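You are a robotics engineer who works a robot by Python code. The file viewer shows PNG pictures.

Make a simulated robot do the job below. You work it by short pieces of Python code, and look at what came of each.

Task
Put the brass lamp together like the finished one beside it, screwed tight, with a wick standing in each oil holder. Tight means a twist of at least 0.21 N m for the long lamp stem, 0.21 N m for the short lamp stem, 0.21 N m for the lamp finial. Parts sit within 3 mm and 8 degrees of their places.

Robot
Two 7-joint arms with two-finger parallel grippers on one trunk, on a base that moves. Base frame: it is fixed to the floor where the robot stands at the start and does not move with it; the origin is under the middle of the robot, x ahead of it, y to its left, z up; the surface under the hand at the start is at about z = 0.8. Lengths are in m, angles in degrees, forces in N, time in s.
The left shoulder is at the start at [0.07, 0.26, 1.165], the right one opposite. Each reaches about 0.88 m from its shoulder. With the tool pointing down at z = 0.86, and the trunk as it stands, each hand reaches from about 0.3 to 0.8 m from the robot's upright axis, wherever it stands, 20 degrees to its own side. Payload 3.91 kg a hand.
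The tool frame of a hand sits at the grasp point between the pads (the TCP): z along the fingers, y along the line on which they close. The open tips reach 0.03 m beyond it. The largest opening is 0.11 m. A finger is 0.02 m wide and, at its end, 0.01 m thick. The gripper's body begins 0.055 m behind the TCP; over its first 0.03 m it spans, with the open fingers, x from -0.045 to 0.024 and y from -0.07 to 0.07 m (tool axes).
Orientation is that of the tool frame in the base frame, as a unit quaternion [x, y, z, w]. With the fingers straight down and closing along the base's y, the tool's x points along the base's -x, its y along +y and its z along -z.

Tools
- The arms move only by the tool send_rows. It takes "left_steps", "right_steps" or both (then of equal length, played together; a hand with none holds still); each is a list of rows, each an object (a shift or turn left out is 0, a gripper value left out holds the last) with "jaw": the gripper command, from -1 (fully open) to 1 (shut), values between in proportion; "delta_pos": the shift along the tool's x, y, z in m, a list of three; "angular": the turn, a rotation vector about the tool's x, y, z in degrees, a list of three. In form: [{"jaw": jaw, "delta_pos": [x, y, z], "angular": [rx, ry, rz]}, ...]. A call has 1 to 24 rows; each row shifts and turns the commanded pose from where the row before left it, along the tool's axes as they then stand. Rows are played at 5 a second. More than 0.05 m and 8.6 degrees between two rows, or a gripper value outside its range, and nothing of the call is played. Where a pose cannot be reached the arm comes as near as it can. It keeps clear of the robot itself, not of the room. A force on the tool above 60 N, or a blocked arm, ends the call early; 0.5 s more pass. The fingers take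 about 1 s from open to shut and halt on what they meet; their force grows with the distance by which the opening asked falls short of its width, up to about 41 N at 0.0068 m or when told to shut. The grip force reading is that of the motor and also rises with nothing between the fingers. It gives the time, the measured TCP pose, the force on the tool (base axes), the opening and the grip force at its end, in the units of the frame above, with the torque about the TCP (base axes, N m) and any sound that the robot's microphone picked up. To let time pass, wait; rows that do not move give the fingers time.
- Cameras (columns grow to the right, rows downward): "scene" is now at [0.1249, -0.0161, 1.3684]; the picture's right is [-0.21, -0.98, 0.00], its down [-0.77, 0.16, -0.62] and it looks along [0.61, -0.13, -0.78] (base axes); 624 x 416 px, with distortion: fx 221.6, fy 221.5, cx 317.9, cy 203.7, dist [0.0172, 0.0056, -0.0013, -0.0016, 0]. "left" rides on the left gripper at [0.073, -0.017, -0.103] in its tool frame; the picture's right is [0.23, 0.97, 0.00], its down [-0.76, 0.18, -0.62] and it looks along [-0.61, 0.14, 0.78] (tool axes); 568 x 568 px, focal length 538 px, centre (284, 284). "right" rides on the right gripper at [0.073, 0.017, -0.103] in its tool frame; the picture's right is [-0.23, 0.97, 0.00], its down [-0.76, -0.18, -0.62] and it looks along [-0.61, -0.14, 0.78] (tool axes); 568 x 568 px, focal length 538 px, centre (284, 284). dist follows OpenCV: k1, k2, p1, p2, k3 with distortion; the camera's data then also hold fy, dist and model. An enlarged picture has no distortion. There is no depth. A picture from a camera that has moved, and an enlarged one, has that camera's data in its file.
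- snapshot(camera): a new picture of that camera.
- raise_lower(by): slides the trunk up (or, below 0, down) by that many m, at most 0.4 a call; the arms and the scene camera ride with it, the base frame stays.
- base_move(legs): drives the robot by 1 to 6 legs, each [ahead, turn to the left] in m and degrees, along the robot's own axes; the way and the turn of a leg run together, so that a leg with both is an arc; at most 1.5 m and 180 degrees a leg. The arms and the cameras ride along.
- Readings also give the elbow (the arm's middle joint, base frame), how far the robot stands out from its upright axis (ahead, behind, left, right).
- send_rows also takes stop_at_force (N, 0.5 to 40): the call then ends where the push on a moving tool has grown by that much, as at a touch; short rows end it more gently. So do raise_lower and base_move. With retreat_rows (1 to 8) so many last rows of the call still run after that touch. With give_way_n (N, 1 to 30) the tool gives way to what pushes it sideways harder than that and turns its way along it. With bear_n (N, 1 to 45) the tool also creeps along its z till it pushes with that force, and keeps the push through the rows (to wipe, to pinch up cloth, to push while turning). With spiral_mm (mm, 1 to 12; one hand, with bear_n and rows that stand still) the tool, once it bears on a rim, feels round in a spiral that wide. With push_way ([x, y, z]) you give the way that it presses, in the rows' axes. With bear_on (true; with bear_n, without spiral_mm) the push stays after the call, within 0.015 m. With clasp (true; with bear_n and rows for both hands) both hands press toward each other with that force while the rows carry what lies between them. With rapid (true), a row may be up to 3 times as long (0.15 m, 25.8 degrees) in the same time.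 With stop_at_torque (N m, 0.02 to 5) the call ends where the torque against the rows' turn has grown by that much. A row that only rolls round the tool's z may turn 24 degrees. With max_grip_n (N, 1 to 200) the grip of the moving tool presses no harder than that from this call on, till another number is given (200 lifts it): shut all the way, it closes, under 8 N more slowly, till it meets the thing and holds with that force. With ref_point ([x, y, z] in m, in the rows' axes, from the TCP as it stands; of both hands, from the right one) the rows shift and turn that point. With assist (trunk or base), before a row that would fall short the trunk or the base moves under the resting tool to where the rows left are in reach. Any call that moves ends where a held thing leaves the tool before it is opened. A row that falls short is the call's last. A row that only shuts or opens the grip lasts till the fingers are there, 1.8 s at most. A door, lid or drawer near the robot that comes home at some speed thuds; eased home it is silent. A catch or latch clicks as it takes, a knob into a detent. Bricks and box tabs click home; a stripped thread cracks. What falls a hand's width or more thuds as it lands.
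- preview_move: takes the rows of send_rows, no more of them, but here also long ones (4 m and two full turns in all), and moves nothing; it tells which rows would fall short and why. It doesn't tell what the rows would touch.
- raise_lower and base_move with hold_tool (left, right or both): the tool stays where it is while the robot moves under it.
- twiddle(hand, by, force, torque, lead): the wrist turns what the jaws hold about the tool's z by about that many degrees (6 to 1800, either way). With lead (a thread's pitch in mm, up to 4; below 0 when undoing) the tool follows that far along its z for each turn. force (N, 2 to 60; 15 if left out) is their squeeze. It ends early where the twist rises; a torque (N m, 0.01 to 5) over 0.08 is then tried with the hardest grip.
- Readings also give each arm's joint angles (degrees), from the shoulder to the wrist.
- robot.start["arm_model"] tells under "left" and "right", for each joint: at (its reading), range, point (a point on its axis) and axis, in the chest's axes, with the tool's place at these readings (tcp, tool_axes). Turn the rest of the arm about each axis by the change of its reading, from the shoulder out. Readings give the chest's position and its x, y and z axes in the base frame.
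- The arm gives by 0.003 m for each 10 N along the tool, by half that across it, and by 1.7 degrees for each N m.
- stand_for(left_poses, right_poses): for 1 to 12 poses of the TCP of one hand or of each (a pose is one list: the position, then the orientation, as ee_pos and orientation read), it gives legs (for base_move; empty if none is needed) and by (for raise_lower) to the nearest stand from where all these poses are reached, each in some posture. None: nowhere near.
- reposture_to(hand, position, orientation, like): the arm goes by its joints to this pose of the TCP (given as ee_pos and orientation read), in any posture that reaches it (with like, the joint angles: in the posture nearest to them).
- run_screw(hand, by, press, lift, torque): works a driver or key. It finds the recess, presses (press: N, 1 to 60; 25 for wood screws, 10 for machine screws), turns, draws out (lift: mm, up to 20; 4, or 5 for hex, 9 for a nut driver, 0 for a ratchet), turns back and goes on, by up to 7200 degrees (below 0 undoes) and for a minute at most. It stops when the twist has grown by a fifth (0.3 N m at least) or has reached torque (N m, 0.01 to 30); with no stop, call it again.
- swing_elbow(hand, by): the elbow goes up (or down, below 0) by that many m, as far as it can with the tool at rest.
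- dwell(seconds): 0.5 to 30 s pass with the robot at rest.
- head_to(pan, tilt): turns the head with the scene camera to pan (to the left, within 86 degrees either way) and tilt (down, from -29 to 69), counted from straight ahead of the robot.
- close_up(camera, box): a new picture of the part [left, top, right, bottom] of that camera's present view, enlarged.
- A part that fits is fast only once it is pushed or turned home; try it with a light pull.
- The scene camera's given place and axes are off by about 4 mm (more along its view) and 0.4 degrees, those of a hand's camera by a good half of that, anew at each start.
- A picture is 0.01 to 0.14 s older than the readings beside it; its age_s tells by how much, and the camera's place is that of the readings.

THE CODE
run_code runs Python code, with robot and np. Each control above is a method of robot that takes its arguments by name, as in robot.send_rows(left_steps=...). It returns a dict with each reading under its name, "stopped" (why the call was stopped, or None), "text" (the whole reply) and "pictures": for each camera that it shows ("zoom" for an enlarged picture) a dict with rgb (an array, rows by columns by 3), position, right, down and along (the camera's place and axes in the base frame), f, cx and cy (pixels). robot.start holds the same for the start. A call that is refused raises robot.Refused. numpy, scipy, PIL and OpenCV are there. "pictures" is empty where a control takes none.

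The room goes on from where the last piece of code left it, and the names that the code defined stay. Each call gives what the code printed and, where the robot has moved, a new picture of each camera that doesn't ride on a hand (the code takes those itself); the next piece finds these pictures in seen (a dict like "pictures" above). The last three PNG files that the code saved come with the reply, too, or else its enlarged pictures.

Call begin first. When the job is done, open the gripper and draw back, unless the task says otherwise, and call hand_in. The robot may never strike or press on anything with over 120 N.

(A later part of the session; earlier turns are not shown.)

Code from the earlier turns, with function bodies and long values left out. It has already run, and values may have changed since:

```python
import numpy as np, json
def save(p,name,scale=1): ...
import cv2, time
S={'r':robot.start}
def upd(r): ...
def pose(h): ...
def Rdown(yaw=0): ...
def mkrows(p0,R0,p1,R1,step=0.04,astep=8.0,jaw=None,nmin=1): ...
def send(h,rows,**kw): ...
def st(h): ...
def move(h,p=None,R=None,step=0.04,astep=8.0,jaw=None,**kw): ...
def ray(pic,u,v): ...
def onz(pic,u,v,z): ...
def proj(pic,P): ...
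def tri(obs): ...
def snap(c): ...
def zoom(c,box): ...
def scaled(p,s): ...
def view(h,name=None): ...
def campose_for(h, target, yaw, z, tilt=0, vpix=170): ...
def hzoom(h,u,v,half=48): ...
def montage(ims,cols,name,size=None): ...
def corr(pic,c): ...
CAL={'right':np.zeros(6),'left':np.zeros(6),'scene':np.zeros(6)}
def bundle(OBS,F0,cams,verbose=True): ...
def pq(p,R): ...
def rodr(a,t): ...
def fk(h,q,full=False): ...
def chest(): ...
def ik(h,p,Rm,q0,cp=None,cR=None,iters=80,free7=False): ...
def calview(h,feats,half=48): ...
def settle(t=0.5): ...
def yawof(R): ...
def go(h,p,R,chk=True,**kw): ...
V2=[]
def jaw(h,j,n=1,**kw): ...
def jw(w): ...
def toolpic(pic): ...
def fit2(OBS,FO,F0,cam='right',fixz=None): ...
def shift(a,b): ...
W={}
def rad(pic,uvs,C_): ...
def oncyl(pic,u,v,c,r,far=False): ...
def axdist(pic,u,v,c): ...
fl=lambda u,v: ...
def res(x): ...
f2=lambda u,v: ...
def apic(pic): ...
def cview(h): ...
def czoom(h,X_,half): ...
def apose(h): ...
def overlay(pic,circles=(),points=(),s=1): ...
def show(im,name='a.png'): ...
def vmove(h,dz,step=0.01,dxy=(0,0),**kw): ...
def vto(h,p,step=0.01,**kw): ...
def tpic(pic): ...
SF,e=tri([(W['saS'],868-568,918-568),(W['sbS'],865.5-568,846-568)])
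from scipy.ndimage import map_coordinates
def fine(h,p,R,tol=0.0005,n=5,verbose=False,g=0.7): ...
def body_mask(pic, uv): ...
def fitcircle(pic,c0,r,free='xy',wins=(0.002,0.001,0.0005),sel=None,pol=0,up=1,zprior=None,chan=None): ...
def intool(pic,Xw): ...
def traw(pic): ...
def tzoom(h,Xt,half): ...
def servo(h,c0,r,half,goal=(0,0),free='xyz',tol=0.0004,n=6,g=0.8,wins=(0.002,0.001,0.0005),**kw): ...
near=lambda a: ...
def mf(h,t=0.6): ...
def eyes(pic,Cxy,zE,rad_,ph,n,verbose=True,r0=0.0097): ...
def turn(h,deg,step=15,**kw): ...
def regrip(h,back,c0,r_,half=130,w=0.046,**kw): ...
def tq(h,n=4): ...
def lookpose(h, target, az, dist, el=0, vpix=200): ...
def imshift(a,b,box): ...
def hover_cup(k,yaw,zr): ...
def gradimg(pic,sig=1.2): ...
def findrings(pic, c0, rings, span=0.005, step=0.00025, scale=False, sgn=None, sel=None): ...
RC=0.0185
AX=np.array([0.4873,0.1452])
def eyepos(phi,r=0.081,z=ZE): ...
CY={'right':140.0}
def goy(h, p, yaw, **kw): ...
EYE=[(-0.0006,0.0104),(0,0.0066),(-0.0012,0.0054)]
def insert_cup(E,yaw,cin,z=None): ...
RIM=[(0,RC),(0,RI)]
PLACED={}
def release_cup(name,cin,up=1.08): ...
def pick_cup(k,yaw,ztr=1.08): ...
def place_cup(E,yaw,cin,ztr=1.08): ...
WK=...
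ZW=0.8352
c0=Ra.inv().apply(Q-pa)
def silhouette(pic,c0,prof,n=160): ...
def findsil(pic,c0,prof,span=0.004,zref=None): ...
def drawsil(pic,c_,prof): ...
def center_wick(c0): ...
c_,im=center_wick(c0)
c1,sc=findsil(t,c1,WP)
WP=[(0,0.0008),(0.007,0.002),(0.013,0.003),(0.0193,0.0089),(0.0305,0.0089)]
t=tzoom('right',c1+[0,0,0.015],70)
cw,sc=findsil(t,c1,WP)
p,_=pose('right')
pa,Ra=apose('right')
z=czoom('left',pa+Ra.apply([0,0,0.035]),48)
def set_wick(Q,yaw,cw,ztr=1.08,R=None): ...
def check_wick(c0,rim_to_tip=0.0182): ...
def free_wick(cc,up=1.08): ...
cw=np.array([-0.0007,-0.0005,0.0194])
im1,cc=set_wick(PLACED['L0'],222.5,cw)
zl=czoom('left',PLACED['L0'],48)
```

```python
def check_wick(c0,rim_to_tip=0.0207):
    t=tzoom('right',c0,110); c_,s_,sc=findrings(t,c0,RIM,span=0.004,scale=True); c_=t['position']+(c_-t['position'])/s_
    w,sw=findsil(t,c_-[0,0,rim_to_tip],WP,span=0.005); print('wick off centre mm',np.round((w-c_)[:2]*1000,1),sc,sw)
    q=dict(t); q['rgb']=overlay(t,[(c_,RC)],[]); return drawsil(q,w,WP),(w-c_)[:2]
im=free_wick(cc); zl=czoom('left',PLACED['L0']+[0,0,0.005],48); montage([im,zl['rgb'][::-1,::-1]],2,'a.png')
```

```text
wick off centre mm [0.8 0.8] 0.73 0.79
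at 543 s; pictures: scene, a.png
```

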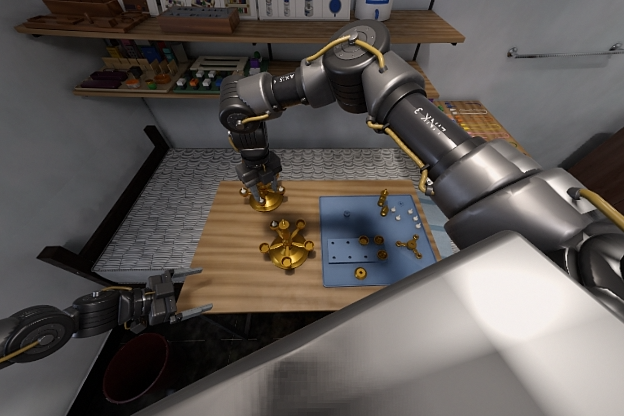

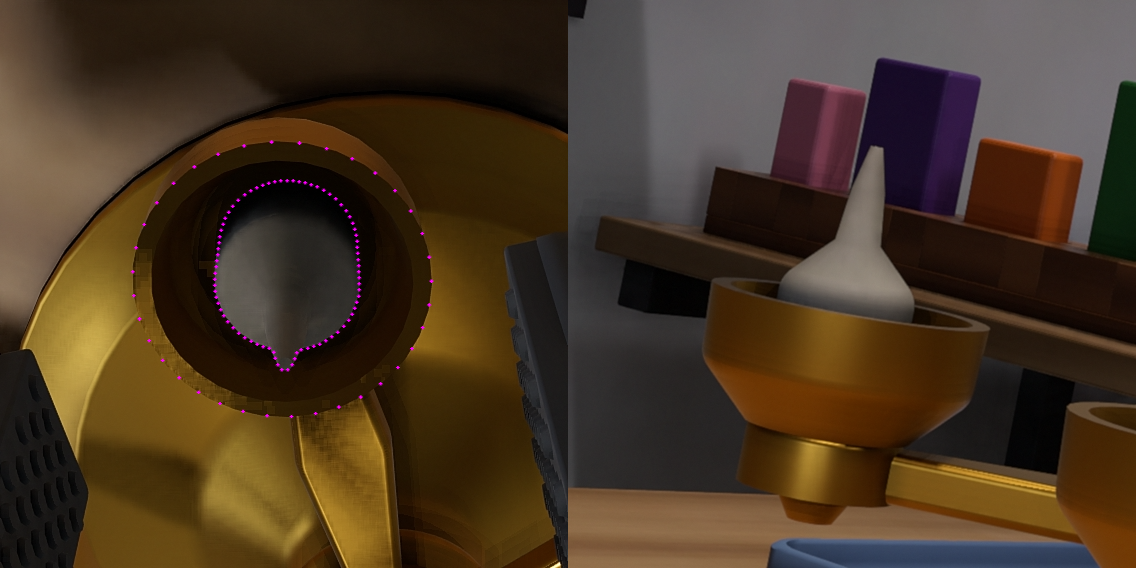

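```python
def set_wick(Q,yaw,cw,ztr=1.08):
    Q=np.array(Q); R=Rdown(yaw); goy('right',[Q[0],Q[1],ztr],yaw,step=0.03)
    r=go('right',[Q[0],Q[1],Q[2]+0.085],R,step=0.025,stop_at_force=6); assert not r['stopped']
    return set_wick2(Q,R,cw)
def set_wick2(Q,R,cw):
    tg=Q-R.apply([cw[0],cw[1],0]); tg[2]=Q[2]+0.056
    vto('right',tg,step=0.012); fine('right',tg,R,tol=0.002,n=1)
    pa,Ra=apose('right'); c0=Ra.inv().apply(Q-pa)
    for i in range(5):
        t=tzoom('right',c0,95); c_,s_,sc=findrings(t,c0,RIM,span=0.004); e=c_[:2]-cw[:2]; print('cup rel',np.round(e*1000,1),sc)
        if sc<0.3: show(overlay(t,[(c_,RC)],[c_])); raise RuntimeError('cup fit doubtful')
        if np.linalg.norm(e)<0.0007 or i==4: break
        send('right',[{'delta_pos':[float(0.7*e[0]),float(0.7*e[1]),0]}]); c0=np.array([cw[0],cw[1],c_[2]])
    im1=overlay(t,[(c_,RC)],[c_])
    pa=apose('right')[0]; zf=Q[2]-0.0098+cw[2]+0.0305
    r=vmove('right',zf+0.003-pa[2],step=0.003,stop_at_force=3)
    pa=apose('right')[0]; r=vmove('right',zf-0.0012-pa[2],step=0.001,stop_at_force=2.5); f=mf('right'); pa=apose('right')[0]; print('above floor mm',round((pa[2]-zf)*1000,1),f)
    assert pa[2]-zf<0.0025
    return im1,np.array([cw[0],cw[1],pa[2]-Q[2]])
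def pick_wick(k,yaw,ztr=1.08,span=0.006):
    Q=np.r_[WK[k],ZW]; R=Rdown(yaw)
    goy('right',[Q[0],Q[1],ztr],yaw); jaw('right',jw(0.026)); go('right',[Q[0],Q[1],0.91],R); vto('right',[Q[0],Q[1],ZW+0.037],step=0.015,stop_at_force=5)
    pa,Ra=apose('right'); c0=Ra.inv().apply(Q-pa)
    t=tzoom('right',c0+[0,0,0.015],80); c0,sc=findsil(t,c0,WP,span=span)
    c_,im=center_wick(c0)
    pa=apose('right')[0]; r=vmove('right',ZW+0.0192-pa[2],step=0.004,stop_at_force=4); assert not r['stopped']
    c1=np.array([0,0,apose('right')[0][2]-ZW]); c1,im=center_wick(c1)
    jaw('right',jw(0.010)); jaw('right',1,max_grip_n=7); settle(); print('opening',S['r']['right_opening']); assert 0.003<S['r']['right_opening']<0.007
    vmove('right',0.03,step=0.006)
    t=tzoom('right',c1+[0,0,0.015],70); cw,sc=findsil(t,np.array([c1[0],0,c1[2]]),WP,span=0.002); print('hang',np.round(cw*1000,1),sc)
    p,_=pose('right'); go('right',[p[0],p[1],ztr],R,step=0.03)
    cw=np.array([(cw[0]+c1[0])/2,0.5*cw[1],c1[2]])
    return cw,drawsil(t,cw,WP)
cw,ima=pick_wick('w7',120)
im1,cc=set_wick(PLACED['L1'],294.5,cw); im=free_wick(cc); zl=czoom('left',PLACED['L1']+[0,0,0.005],48)
montage([ima,im,zl['rgb'][::-1,::-1]],3,'a.png',(400,400))
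```

```text
Traceback (most recent call last):
  File "code71", line 35, in <module>
    cw,ima=pick_wick('w7',120)
           ~~~~~~~~~^^^^^^^^^^
  File "code71", line 23, in pick_wick
    goy('right',[Q[0],Q[1],ztr],yaw); jaw('right',jw(0.026)); go('right',[Q[0],Q[1],0.91],R); vto('right',[Q[0],Q[1],ZW+0.037],step=0.015,stop_at_force=5)
    ~~~^^^^^^^^^^^^^^^^^^^^^^^^^^^^^
  File "code60", line 9, in goy
    go(h,p0+(np.array(p)-p0)*i/n,Rdown(y0+(yaw-y0)*i/n),**kw); CY[h]=y0+(yaw-y0)*i/n
    ~~^^^^^^^^^^^^^^^^^^^^^^^^^^^^^^^^^^^^^^^^^^^^^^^^^^^^^^^
  File "code16", line 21, in go
    if 'every row is in reach' not in t: raise RuntimeError(t)
                                         ^^^^^^^^^^^^^^^^^^^^^
RuntimeError: right hand would fall short: row 13, 14, 15 (row 13: joint 3, 4 at its end (1 is at the shoulder); short by 0.019 m and 3.0 degrees; another posture of the arm reaches the last pose; with assist the robot looks for a place from which the rows are in reach)
at 543 s; pictures: scene
```

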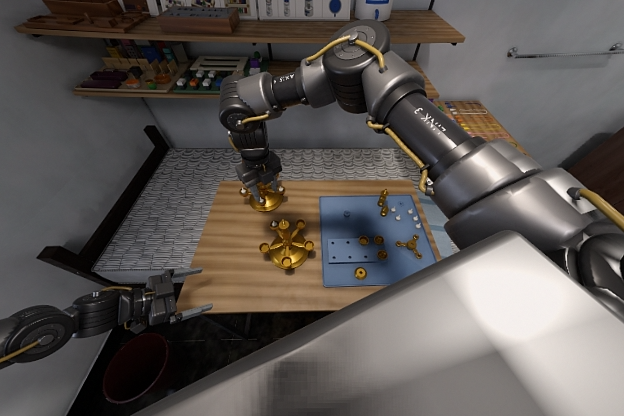

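```python
VIA=[0.50,-0.06,1.08]
def do_wick(k,yawp,cup,yaw,ztr=1.08):
    goy('right',[VIA[0],VIA[1],ztr],150)
    cw,ima=pick_wick(k,yawp,ztr=0.98)
    goy('right',[VIA[0],VIA[1],ztr],150,step=0.03)
    im1,cc=set_wick(PLACED[cup],yaw,cw,ztr); im=free_wick(cc,ztr); zl=czoom('left',PLACED[cup]+[0,0,0.005],48)
    return [ima,im,zl['rgb'][::-1,::-1]]
ims=do_wick('w7',120,'L1',294.5); montage(ims,3,'a.png',(400,400))
```

```text
wick [ 5.9  0.3 35.1] 0.67
wick [ 1.  -0.  35.1] 0.63
wick [ 2.6  0.8 20.5] 0.58
wick [ 0.8  0.  20.5] 0.53
opening 0.0035
hang [ 0.   0.  20.5] 0.37
go err [-0.0016  0.002   0.0006] 0.3
cup rel [0.4 0.1] 0.5
above floor mm 0.6 [ 0.1 -0.1  2.8]
wick off centre mm [-1.3  0.5] 0.62 0.77
at 583 s; pictures: scene, a.png
```

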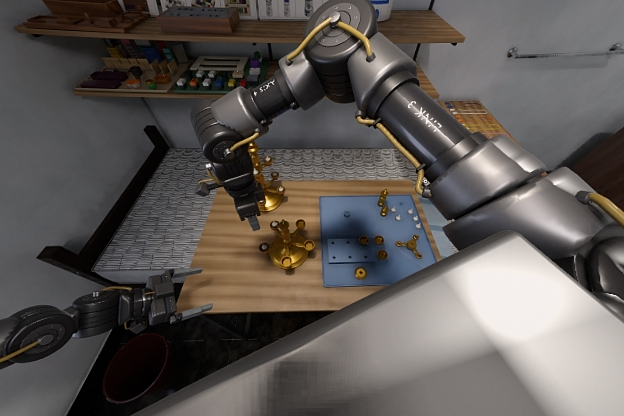

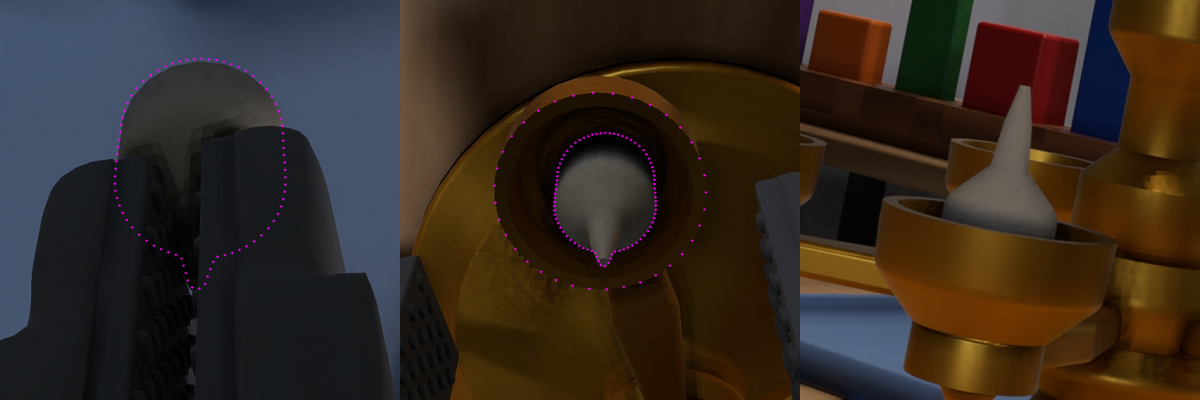

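```python
def set_wick2(Q,R,cw):
    tg=Q-R.apply([cw[0],cw[1],0]); tg[2]=Q[2]+0.056
    vto('right',tg,step=0.012); fine('right',tg,R,tol=0.002,n=1)
    zf=Q[2]-0.0098+cw[2]+0.0305
    for stage in [0,1]:
        pa,Ra=apose('right'); c0=Ra.inv().apply(Q-pa)
        if stage==1: c0[:2]=cw[:2]
        for i in range(4):
            t=tzoom('right',c0,100); c_,s_,sc=findrings(t,c0,RIM,span=0.004,scale=(stage==1)); c_=t['position']+(c_-t['position'])/s_
            e=c_[:2]-cw[:2]; print('cup rel',stage,np.round(e*1000,1),round(c_[2]*1000,1),sc)
            if sc<0.3: show(overlay(t,[(c_,RC)],[c_])); raise RuntimeError('cup fit doubtful')
            if np.linalg.norm(e)<(0.0012 if stage==0 else 0.0005) or i==3: break
            send('right',[{'delta_pos':[float(0.65*e[0]),float(0.65*e[1]),0]}]); c0=np.array([cw[0],cw[1],c_[2]])
        if stage==0:
            pa=apose('right')[0]; r=vmove('right',zf+0.003-pa[2],step=0.003,stop_at_force=3)
    im1=overlay(t,[(c_,RC)],[c_])
    d=c_[2]+0.0098-(cw[2]+0.0305); print('to floor',round(d*1000,1))
    r=vmove('right',-(np.clip(d,0,0.005)+0.001),step=0.001,stop_at_force=2.5); f=mf('right'); pa=apose('right')[0]; print('above floor mm',round((pa[2]-zf)*1000,1),f)
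    assert pa[2]-zf<0.0025
    return im1,np.array([cw[0],cw[1],pa[2]-Q[2]])
WK['w8']=(0.401,-0.311)
ims=do_wick('w8',120,'L2',355); montage(ims,3,'a.png',(400,400))
```

```text
go err [ 0.0016 -0.0023  0.0036] 0.55
wick [ 1.2 -0.7 35.4] 0.63
wick [ 0.7  0.  35.4] 0.63
wick [-0.7  0.6 18.4] 0.63
wick [ 0.1  1.  18.4] 0.64
wick [-0.4 -0.2 18.4] 0.62
opening 0.0049
hang [-0.6 -0.3 18.4] 0.38
go err [-0.0018  0.0024 -0.0017] 0.24
cup rel 0 [ 0.4 -1.1] 54.9 0.48
cup rel 1 [ 0.  -1.3] 42.7 0.46
cup rel 1 [ 0.  -0.6] 42.5 0.46
cup rel 1 [ 0.  -0.4] 42.6 0.47
to floor 3.5
STOPPED: stopped in row 5 (right hand): the force on the tool changed by as much as was asked; the commanded pose now lies on the row's line, as far along as the tool got
above floor mm -0.2 [-0.3 -0.2  0.8]
wick off centre mm [-0.4  0.7] 0.64 0.77
go err [ 0.0033 -0.0008  0.0005] 0.34
at 627 s; pictures: scene, a.png
```

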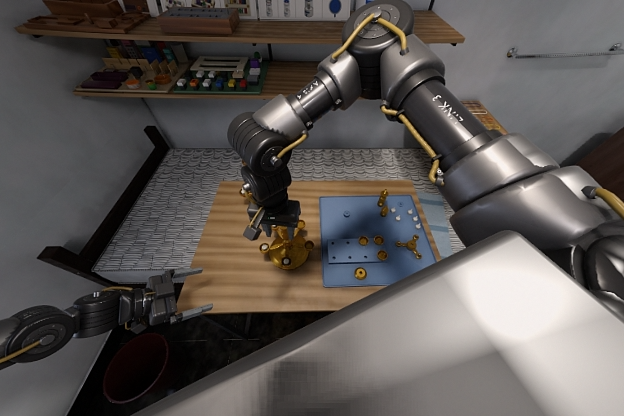

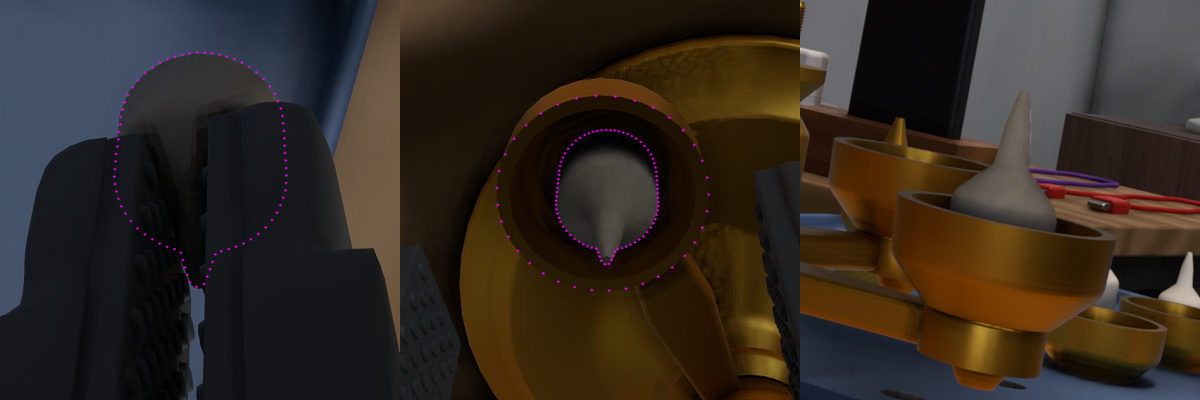

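```python
ims=do_wick('w5',100,'L4',150.5); montage(ims,3,'a.png',(400,400))
ims=do_wick('w4',100,'L3',78.5); montage(ims,3,'b.png',(400,400))
```

```text
go err [-0.0029 -0.0007 -0.0018] 0.18
wick [-1.8  1.5 37.4] 0.61
wick [-0.6  0.8 37.4] 0.62
wick [-0.5  0.  37.4] 0.62
wick [-0.3 -0.8 18.7] 0.6
wick [ 0.2  0.1 18.7] 0.61
opening 0.0045
hang [-0.  -0.5 18.7] 0.36
go err [0.0012 0.0015 0.0024] 0.12
fine 1 [ 0.8 -1.2 -0.3] 0.13
cup rel 0 [-0.3 -1.2] 55.7 0.5
cup rel 0 [ 0. -0.] 55.7 0.52
cup rel 1 [ 0.2 -0.2] 43.0 0.5
to floor 3.6
STOPPED: stopped in row 5 (right hand): the force on the tool changed by as much as was asked; the commanded pose now lies on the row's line, as far along as the tool got
above floor mm 0.5 [0.1 0.  0.4]
wick off centre mm [-0.7  1.3] 0.69 0.78
go err [ 0.0035  0.0012 -0.0006] 0.11
go err [-0.0025  0.0007  0.0004] 0.48
go err [ 0.0005 -0.0021  0.002 ] 0.41
wick [-1.2  1.8 36.8] 0.6
wick [-1.1  1.  36.8] 0.59
wick [ 0.6  0.3 36.8] 0.58
wick [ 0.1  0.6 19.2] 0.62
opening 0.0044
hang [-0.2 -1.2 19.2] 0.38
go err [-0.0026  0.0002  0.002 ] 0.37
go err [ 0.0024 -0.0008  0.0007] 0.34
fine 0 [-1.6  1.  -0.8] 0.3
cup rel 0 [ 1.2 -1.2] 55.2 0.5
cup rel 0 [0.5 0. ] 55.2 0.5
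cup rel 1 [0.  0.1] 43.1 0.48
to floor 3.2
above floor mm 0.4 [0.2 0.1 0.2]
wick off centre mm [ 0.  -1.3] 0.68 0.77
at 707 s; pictures: scene, a.png, b.png
```

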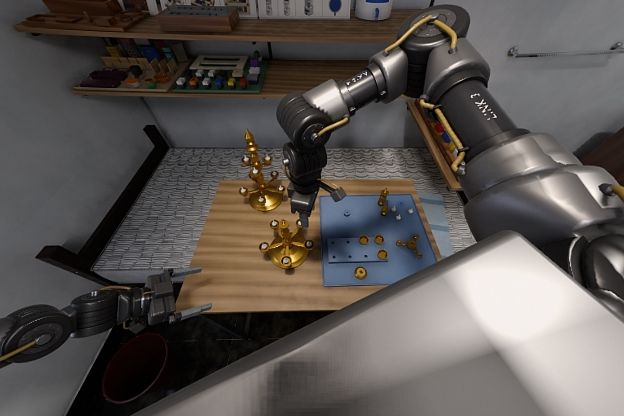

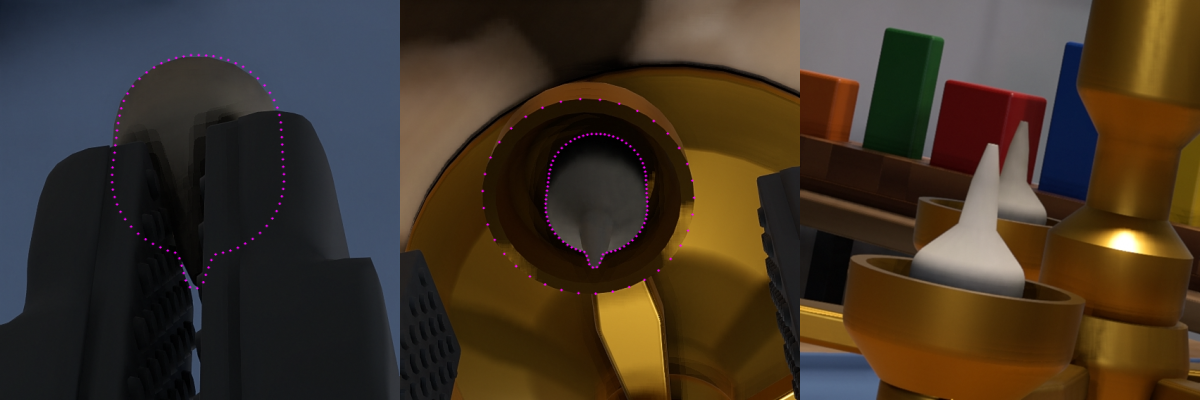

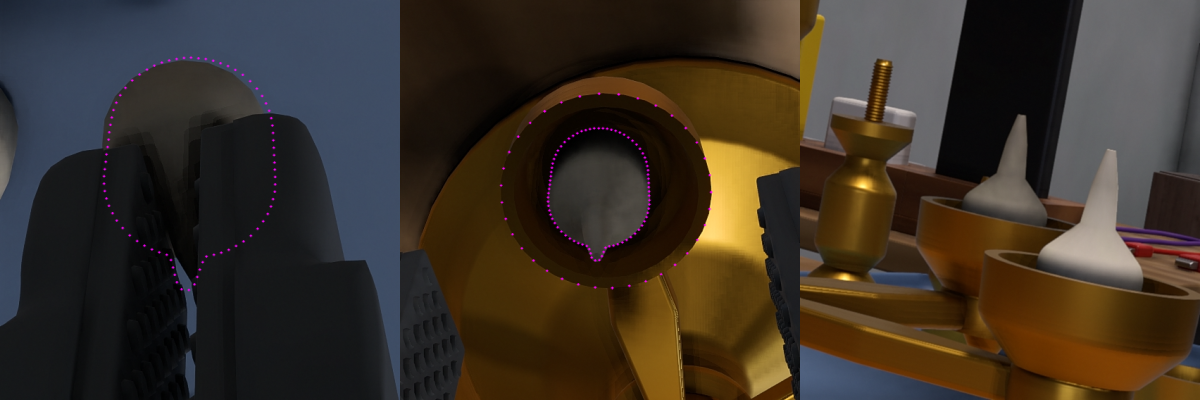

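```python
goy('right',VIA,120)
H3=onz(corr(V2[4],CAL['right']),320*568/400,(443-400)*568/400,0.8294); print(H3)
goy('right',[H3[0],H3[1],0.98],120); jaw('right',-1)
p,R=campose_for('right',H3,120,0.94,0,vpix=190); go('right',p,R); settle()
v=cview('right'); HUB=[(0,0.016),(0,0.0055)]
H3,s_,sc=findrings(v,H3,HUB,span=0.006,scale=True,step=0.0004); print(H3,s_,sc)
W['h3']=v; show(overlay(v,[(H3,0.016),(H3-[0,0,0.008],0.0467)],[H3],1.5))
```

```text
[ 0.52165156 -0.31290042  0.8294    ]
go err [ 0.0021 -0.0022 -0.0002] 0.27
[ 0.52192259 -0.31221736  0.8294    ] 1.0116138104488466 0.86
at 714 s; pictures: scene, a.png
```

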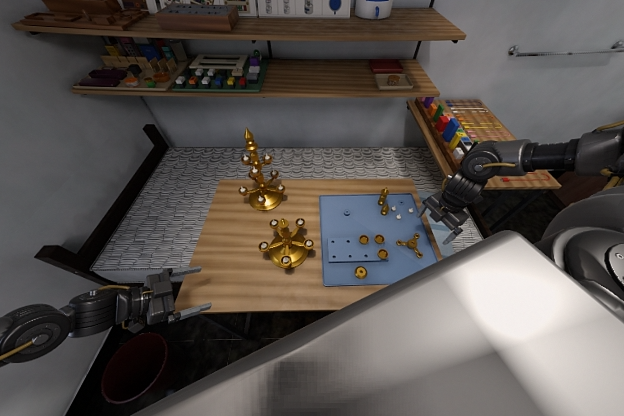

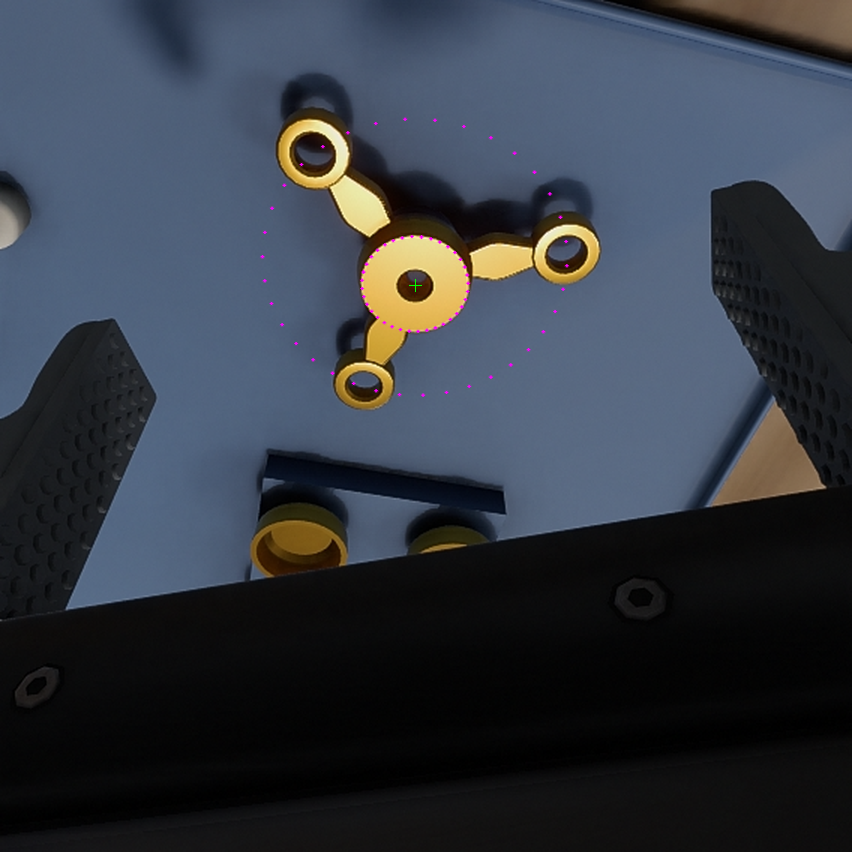

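```python
H3=v['position']+(H3-v['position'])/s_; print(H3); ph=[]
for uv in [(314,153),(566,252),(364,385)]:
    E=onz(v,uv[0]/1.5,uv[1]/1.5,H3[2]-0.008); E,_,sc=findrings(v,E,EYE,span=0.0015); d=E-H3; ph.append(np.degrees(np.arctan2(d[1],d[0]))%120); print(np.round(E,4),np.hypot(*d[:2]),ph[-1],sc)
PH3=np.mean(ph); yaw3=PH3 if PH3>60 else PH3+60; print(PH3,yaw3)
goy('right',[H3[0],H3[1],0.92],yaw3); jaw('right',jw(0.05)); vto('right',[H3[0],H3[1],0.870],step=0.015,stop_at_force=5); fine('right',[H3[0],H3[1],0.870],Rdown(yaw3),tol=0.002,n=2)
def servo2(c0,rings,half,goal=(0,0),tol=0.0005,n=4,span=0.004,g=0.7,sel=None,minsc=0.4,scale=True):
    c0=np.array(c0,float)
    for i in range(n+1):
        t=tzoom('right',c0,half); c_,s_,sc=findrings(t,c0,rings,span=span,scale=scale,sel=sel); c_=t['position']+(c_-t['position'])/s_
        e=c_[:2]-goal; print('servo',np.round(c_*1000,1),sc)
        if sc<minsc: show(overlay(t,[(c_,rings[0][1])],[c_])); raise RuntimeError('fit doubtful')
        if np.linalg.norm(e)<tol or i==n: break
        send('right',[{'delta_pos':[float(g*e[0]),float(g*e[1]),0]}]); c0=np.r_[c_[:2]-0.7*e,c_[2]]
    return c_,t
pa,Ra=apose('right'); c_,t=servo2(Ra.inv().apply(H3-pa),HUB,100,tol=0.0008); print(apose('right')[0][2]-c_[2])
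show(overlay(t,[(c_,0.016),(c_,0.0055)],[c_]))
```

```text
[ 0.52230685 -0.31351552  0.83188319]
[ 0.5599 -0.34    0.8239] 0.046020395172267275 84.85167510765518 0.84
[ 0.4807 -0.3323  0.8239] 0.04565616080871664 84.30741060751905 0.82
[ 0.5267 -0.2678  0.8239] 0.045893025217880086 84.51135328795972 0.8
84.55681300104465 84.55681300104465
servo [ 0.6  1.5 38.6] 0.74
servo [ 0.4 -0.1 38.4] 0.73
0.8309807495331203
at 723 s; pictures: scene, a.png
```

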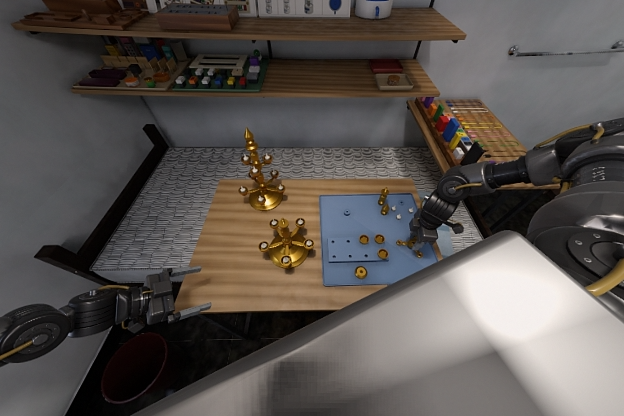

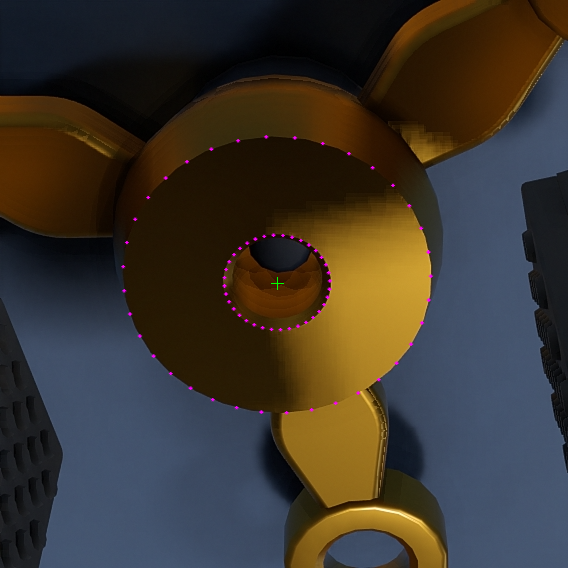

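```python
r=vmove('right',-0.0147,step=0.003,stop_at_force=3); st('right')
jaw('right',1,max_grip_n=30); print(mf('right')); st('right')
r=vmove('right',0.025,step=0.004,stop_at_force=8); print(mf('right'))
t=tzoom('right',[0,0,0.0235],110); c_,s_,sc=findrings(t,[0,0,0.0235],HUB,span=0.003,scale=True); hin=t['position']+(c_-t['position'])/s_; print(hin,sc)
tv=traw(view('right')); E,_,sc=findrings(tv,hin+[-0.046,0,0.008],[(0.0006,0.0104),(0,0.0066),(0.0012,0.0054)],span=0.004); print(E,sc,np.degrees(np.arctan2(*(E-hin)[[1,0]])))
p,_=pose('right'); goy('right',[p[0],p[1],0.98],yaw3); goy('right',[VIA[0],VIA[1],1.10],150)
LT2=np.r_[AX,0.9807+0.0265]; LF2=np.r_[AX,0.9807]
goy('right',[AX[0],AX[1],1.10],186.5); fine('right',[AX[0],AX[1],1.09],Rdown(186.5),tol=0.001,n=3); st('right')
z=czoom('right',LF2+[0,0,0.01],70); c_,r_,nn=fitcircle(z,LF2,0.016,'xy',wins=(0.002,0.001,0.0005)); print(c_,nn); LF2m=c_
show(overlay(z,[(c_,0.016),(c_+[0,0,0.0265],0.003)],[],1.4))
```

```text
right pos [ 0.5208 -0.3145  0.8551] q [-0.672, 0.741, -0.001, 0.001] F [0.5, 0.4, -0.5] T [-0.01, 0.01, 0.01] open 0.0501 gf 0.1 J [71.8, 71.6, -122.8, 102.0, -41.1, -14.9, 57.6] t 724.3
[ 0.2 -0.7  3. ]
right pos [ 0.5219 -0.3134  0.8565] q [-0.672, 0.741, 0.0, 0.0] F [0.1, -0.3, 3.8] T [0.02, 0.01, 0.01] open 0.0329 gf 24.2 J [71.8, 71.7, -122.7, 102.0, -41.3, -14.7, 57.6] t 726.4
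[ 0.4 -0.1 -2.2]
[-6.25407121e-06 -3.42472351e-05  2.47253132e-02] 0.71
[-0.04562893  0.00449722  0.03272531] 0.77 174.32771186471672
right pos [0.4868 0.1462 1.0894] q [0.998, 0.056, 0.0, 0.001] F [0.1, -0.8, -2.1] T [-0.02, 0.0, 0.04] open 0.0329 gf 24.8 J [101.8, 11.0, -110.6, 100.0, -70.1, 8.3, 18.6] t 735.2
[0.48759422 0.14535156 0.9807    ] (91, 102)
at 735 s; pictures: scene, a.png
```

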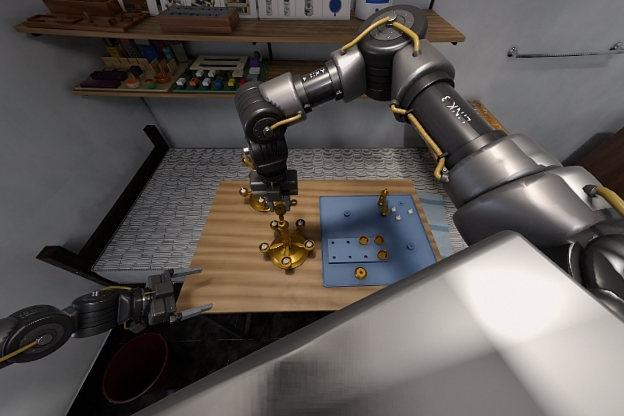

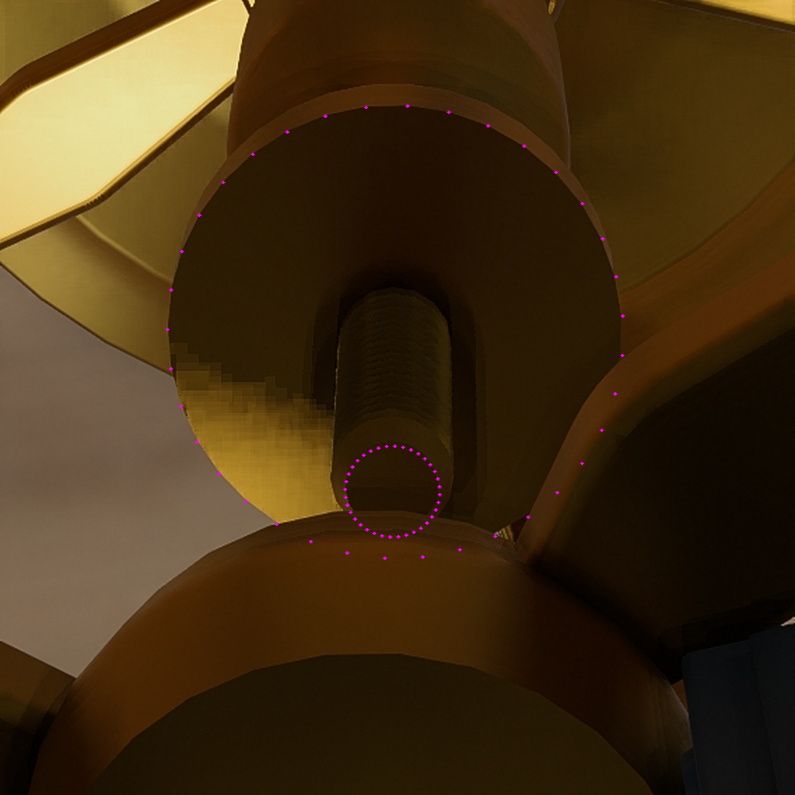

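```python
R=Rdown(180.8); go('right',[LF2m[0],LF2m[1],1.075],R,step=0.01); CY['right']=180.8
vto('right',[LF2m[0],LF2m[1],1.056],step=0.008,stop_at_force=5); fine('right',[LF2m[0],LF2m[1],1.056],R,tol=0.001,n=2)
pa,Ra=apose('right'); near=lambda a:(a<60)|(a>300)
c_,t=servo('right',Ra.inv().apply(LF2m-pa),0.016,70,goal=hin[:2],free='xy',sel=near,wins=(0.0012,0.0007,0.0004),n=3,tol=0.0006,g=0.65)
im=overlay(t,[(c_,0.016)],[])
r=vmove('right',-0.035,step=0.003,stop_at_force=6); print(mf('right')); st('right'); print(apose('right')[0])
montage([im,cview('right')['rgb']],2,'a.png')
```

```text
servo [-0.59 -0.18 74.6 ] (40, 40)
servo [-0.44 -0.16 74.6 ] (40, 40)
[-0.3 -1.  -1.5]
right pos [0.4863 0.1448 1.0215] q [1.0, 0.005, 0.0, 0.0] F [-0.6, -0.2, -2.1] T [-0.02, 0.01, 0.0] open 0.0329 gf 25.3 J [94.3, 9.8, -114.0, 95.8, -66.4, 1.9, 21.4] t 741.8
[0.48674331 0.14556975 1.02210351]
at 742 s; pictures: scene, a.png
```

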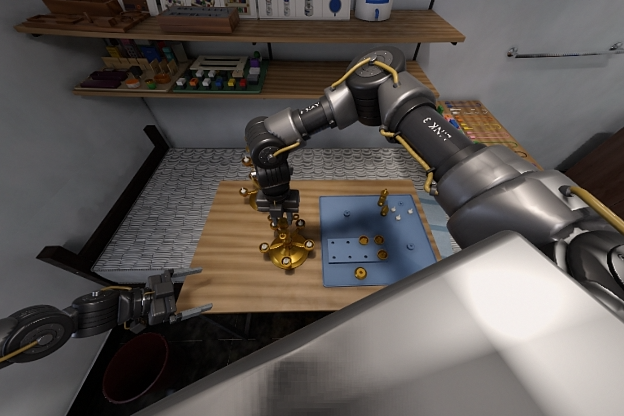

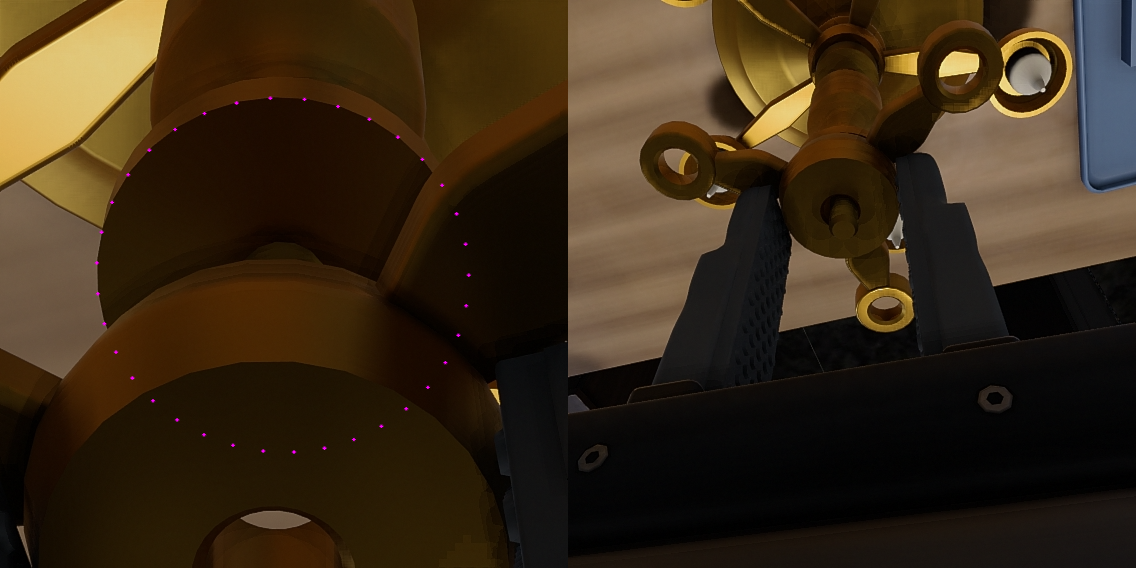

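```python
r=vmove('right',-0.003,step=0.001,stop_at_force=4); print(mf('right')); print(apose('right')[0])
jaw('right',jw(0.05)); vmove('right',0.03,step=0.01)
t=tzoom('right',hin+[0,0,0.03],90); c_,s_,sc=findrings(t,hin+[0,0,0.03],HUB,span=0.003,scale=True); c_=t['position']+(c_-t['position'])/s_; pa,Ra=apose('right'); H3b=pa+Ra.apply(c_); print(H3b,sc)
vmove('right',0.06,step=0.02)
p,R=lookpose('left',[AX[0],AX[1],0.997],-50,0.36,3); print(p); go('left',p,R); settle(); st('left')
v=cview('left'); z=czoom('left',[AX[0],AX[1],0.99],60); montage([v['rgb'][::-1,::-1],z['rgb'][::-1,::-1]],2,'a.png')
```

```text
STOPPED: stopped in row 3 (right hand): the force on the tool changed by as much as was asked; the commanded pose now lies on the row's line, as far along as the tool got
[-0.6 -0.4 -2.1]
[0.48761927 0.14635155 1.02172751]
[0.48722206 0.14584257 0.99627129] 0.66
[0.34005263 0.32456213 1.02249077]
left pos [0.3403 0.3241 1.0224] q [0.414, 0.771, -0.229, 0.427] F [0.1, -0.5, 0.1] T [-0.01, 0.03, -0.01] open 0.11 gf 0.0 J [77.7, 50.5, -117.0, 113.3, -7.2, 7.6, 59.2] t 748.1
at 748 s; pictures: scene, a.png
```

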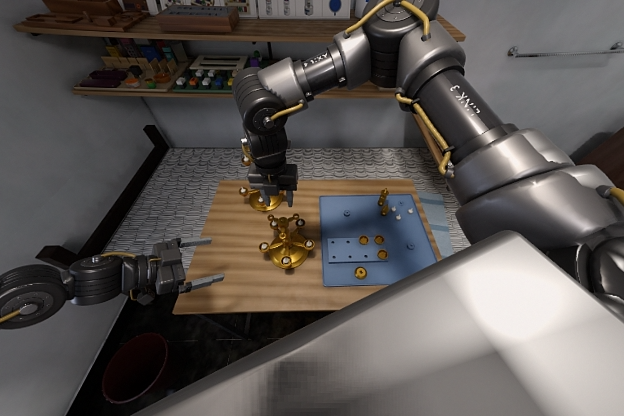

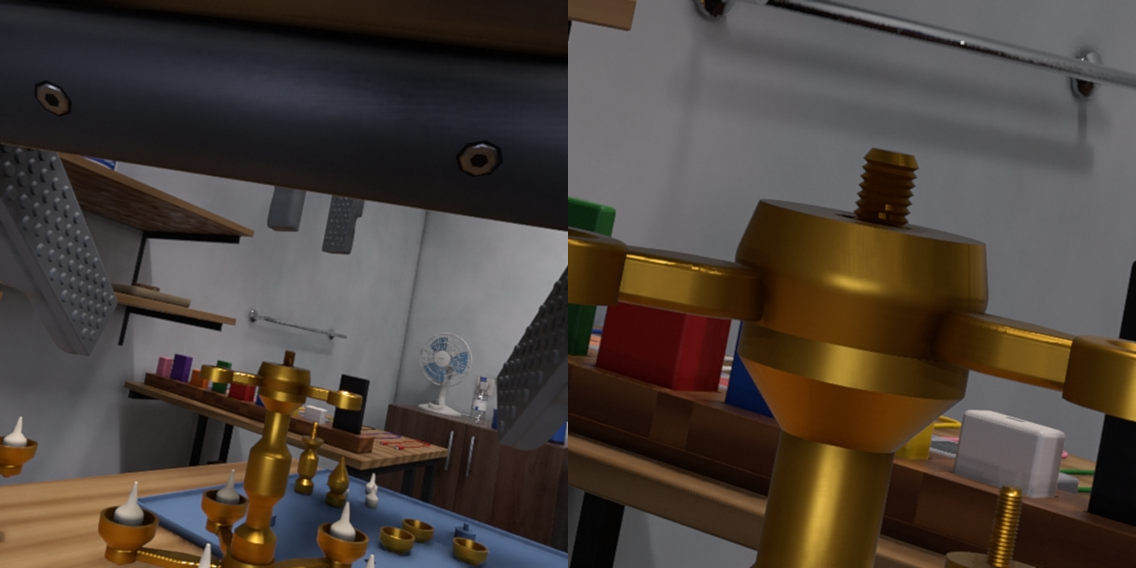

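```python
goy('right',[0.56,-0.06,1.10],188); goy('right',[SF[0],SF[1],0.98],188); jaw('right',jw(0.05)); R=Rdown(188)
vto('right',[SF[0],SF[1],0.945],step=0.015); fine('right',[SF[0],SF[1],0.945],R,tol=0.001,n=3)
pa,Ra=apose('right'); c_,t=servo('right',Ra.inv().apply(SF-pa),0.016,90,free='xy',wins=(0.002,0.001,0.0005),n=2,tol=0.001,g=0.7); im=overlay(t,[(c_,0.016)],[])
r=vmove('right',-0.079,step=0.012,stop_at_force=4); fine('right',[*apose('right')[0][:2],0.8655],R,tol=0.002,n=2); pa,Ra=apose('right')
c0=Ra.inv().apply(SF-pa); t=tzoom('right',c0,130); c0,_,sc=findrings(t,c0,[(0,0.016)],span=0.003); print(c0,sc)
cs,t=servo('right',c0,0.016,130,wins=(0.0013,0.0007,0.0004),g=0.65); st('right')
montage([im,overlay(t,[(cs,0.016)],[cs])],2,'a.png')
```

```text
servo [ 1.56 -0.34 64.95] (119, 119)
servo [ 0.28 -0.34 64.95] (119, 119)
[ 0.00092534 -0.00039206 -0.0150046 ] 0.7
servo [  0.65  -0.45 -14.58] (105, 107)
servo [ 8.600e-01 -1.000e-02 -1.488e+01] (104, 108)
servo [  0.83  -0.21 -14.97] (105, 107)
servo [ -0.4    0.83 -15.06] (105, 106)
servo [ -0.41  -0.   -15.33] (103, 106)
servo [ -0.44  -0.13 -15.43] (103, 105)
servo [  0.32   0.83 -15.5 ] (105, 106)
right pos [ 0.7256 -0.2269  0.8668] q [0.998, 0.069, 0.001, -0.002] F [-0.3, -0.2, 0.1] T [0.0, 0.0, 0.0] open 0.0501 gf 0.1 J [74.3, 41.7, -123.7, 50.5, -46.6, 16.3, -52.3] t 760.8
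at 761 s; pictures: scene, a.png
```

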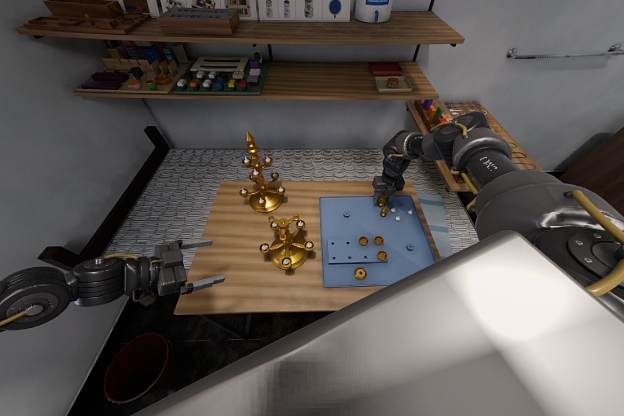

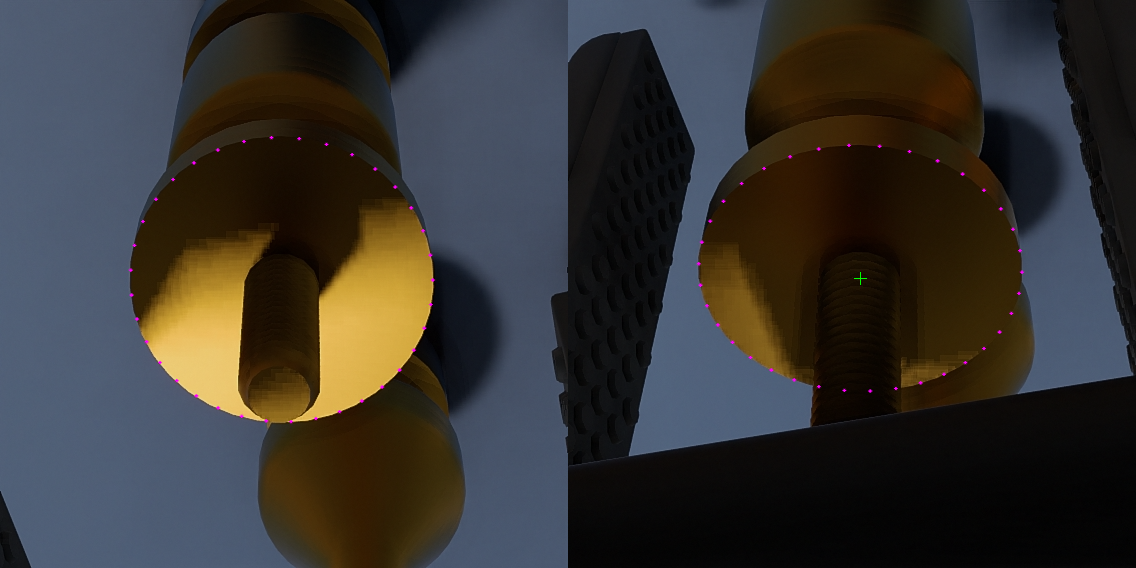

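```python
cs,t=servo('right',cs,0.016,130,wins=(0.0013,0.0007,0.0004),g=0.6,tol=0.0005,n=3)
jaw('right',jw(0.037)); jaw('right',1,max_grip_n=200); settle(); st('right')
r=vmove('right',0.02,step=0.004,stop_at_force=10); vmove('right',0.03,step=0.01); print(mf('right'))
t=tzoom('right',cs,130); cs,r_,nn=fitcircle(t,cs,0.016,'xyz',wins=(0.001,0.0005)); print(cs,nn)
t2=tzoom('right',[0,0,0.04],90)
montage([overlay(t,[(cs,0.016)],[cs]),overlay(t2,[([0,0,cs[2]+0.0735],0.014),([0,0,cs[2]+0.0615],0.014)])],2,'a.png')
```

```text
servo [  0.31   0.84 -15.52] (104, 106)
servo [  0.07  -0.09 -14.99] (104, 105)
right pos [ 0.7241 -0.2289  0.8652] q [0.998, 0.069, 0.0, -0.003] F [-0.5, -0.1, 1.3] T [0.02, 0.05, 0.0] open 0.0313 gf 41.0 J [74.2, 41.6, -123.8, 50.1, -46.7, 16.7, -52.6] t 763.6
[ 0.1  0.  -3.5]
[-1.92270311e-04 -2.63884858e-05 -1.53939211e-02] (107, 117)
at 767 s; pictures: scene, a.png
```

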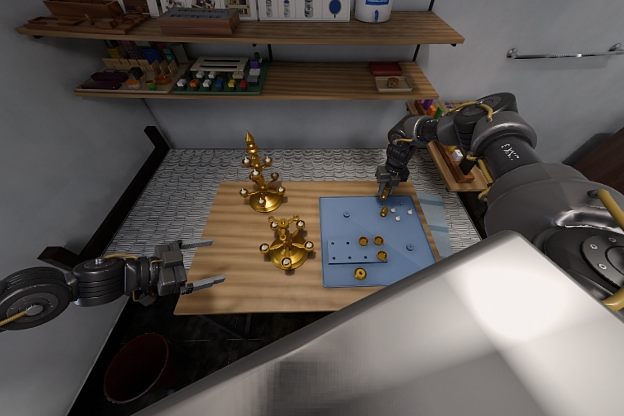

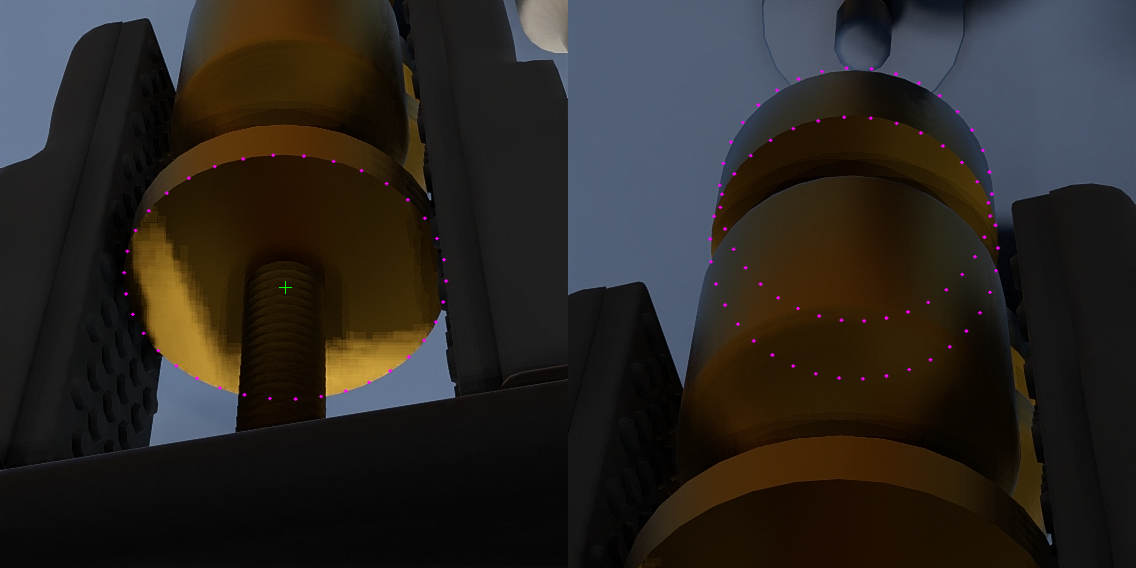

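```python
goy('right',[SF[0],SF[1],1.02],188); goy('right',[0.58,-0.04,1.13],230); goy('right',[AX[0],AX[1],1.13],345)
R=Rdown(345); fine('right',[AX[0],AX[1],1.115],R,tol=0.001,n=3); st('right')
z=czoom('right',[AX[0],AX[1],1.0],70)
ch,r_,nn=fitcircle(z,H3b,0.016,'xy',wins=(0.002,0.001,0.0004)); print(ch,nn)
LT2,_,sc=findrings(z,[ch[0],ch[1],H3b[2]+0.0105],[(0,0.003)],span=0.0012,step=0.0001); print(LT2,sc)
show(overlay(z,[(LT2,0.003),(ch,0.016)],[],1.4))
```

```text
go err [-0.0016  0.0012 -0.0016] 0.23
fine 3 [-0.2 -1.3  0.5] 0.2
right pos [0.4872 0.1434 1.116 ] q [0.131, 0.991, -0.001, 0.002] F [0.7, -0.2, -4.7] T [-0.03, 0.0, 0.0] open 0.0313 gf 40.8 J [109.8, 9.5, -118.0, 102.5, -62.1, 13.9, -136.8] t 776.7
[0.48735494 0.14533317 0.99627129] (95, 97)
[0.48662017 0.14461922 1.00677129] 0.52
at 777 s; pictures: scene, a.png
```

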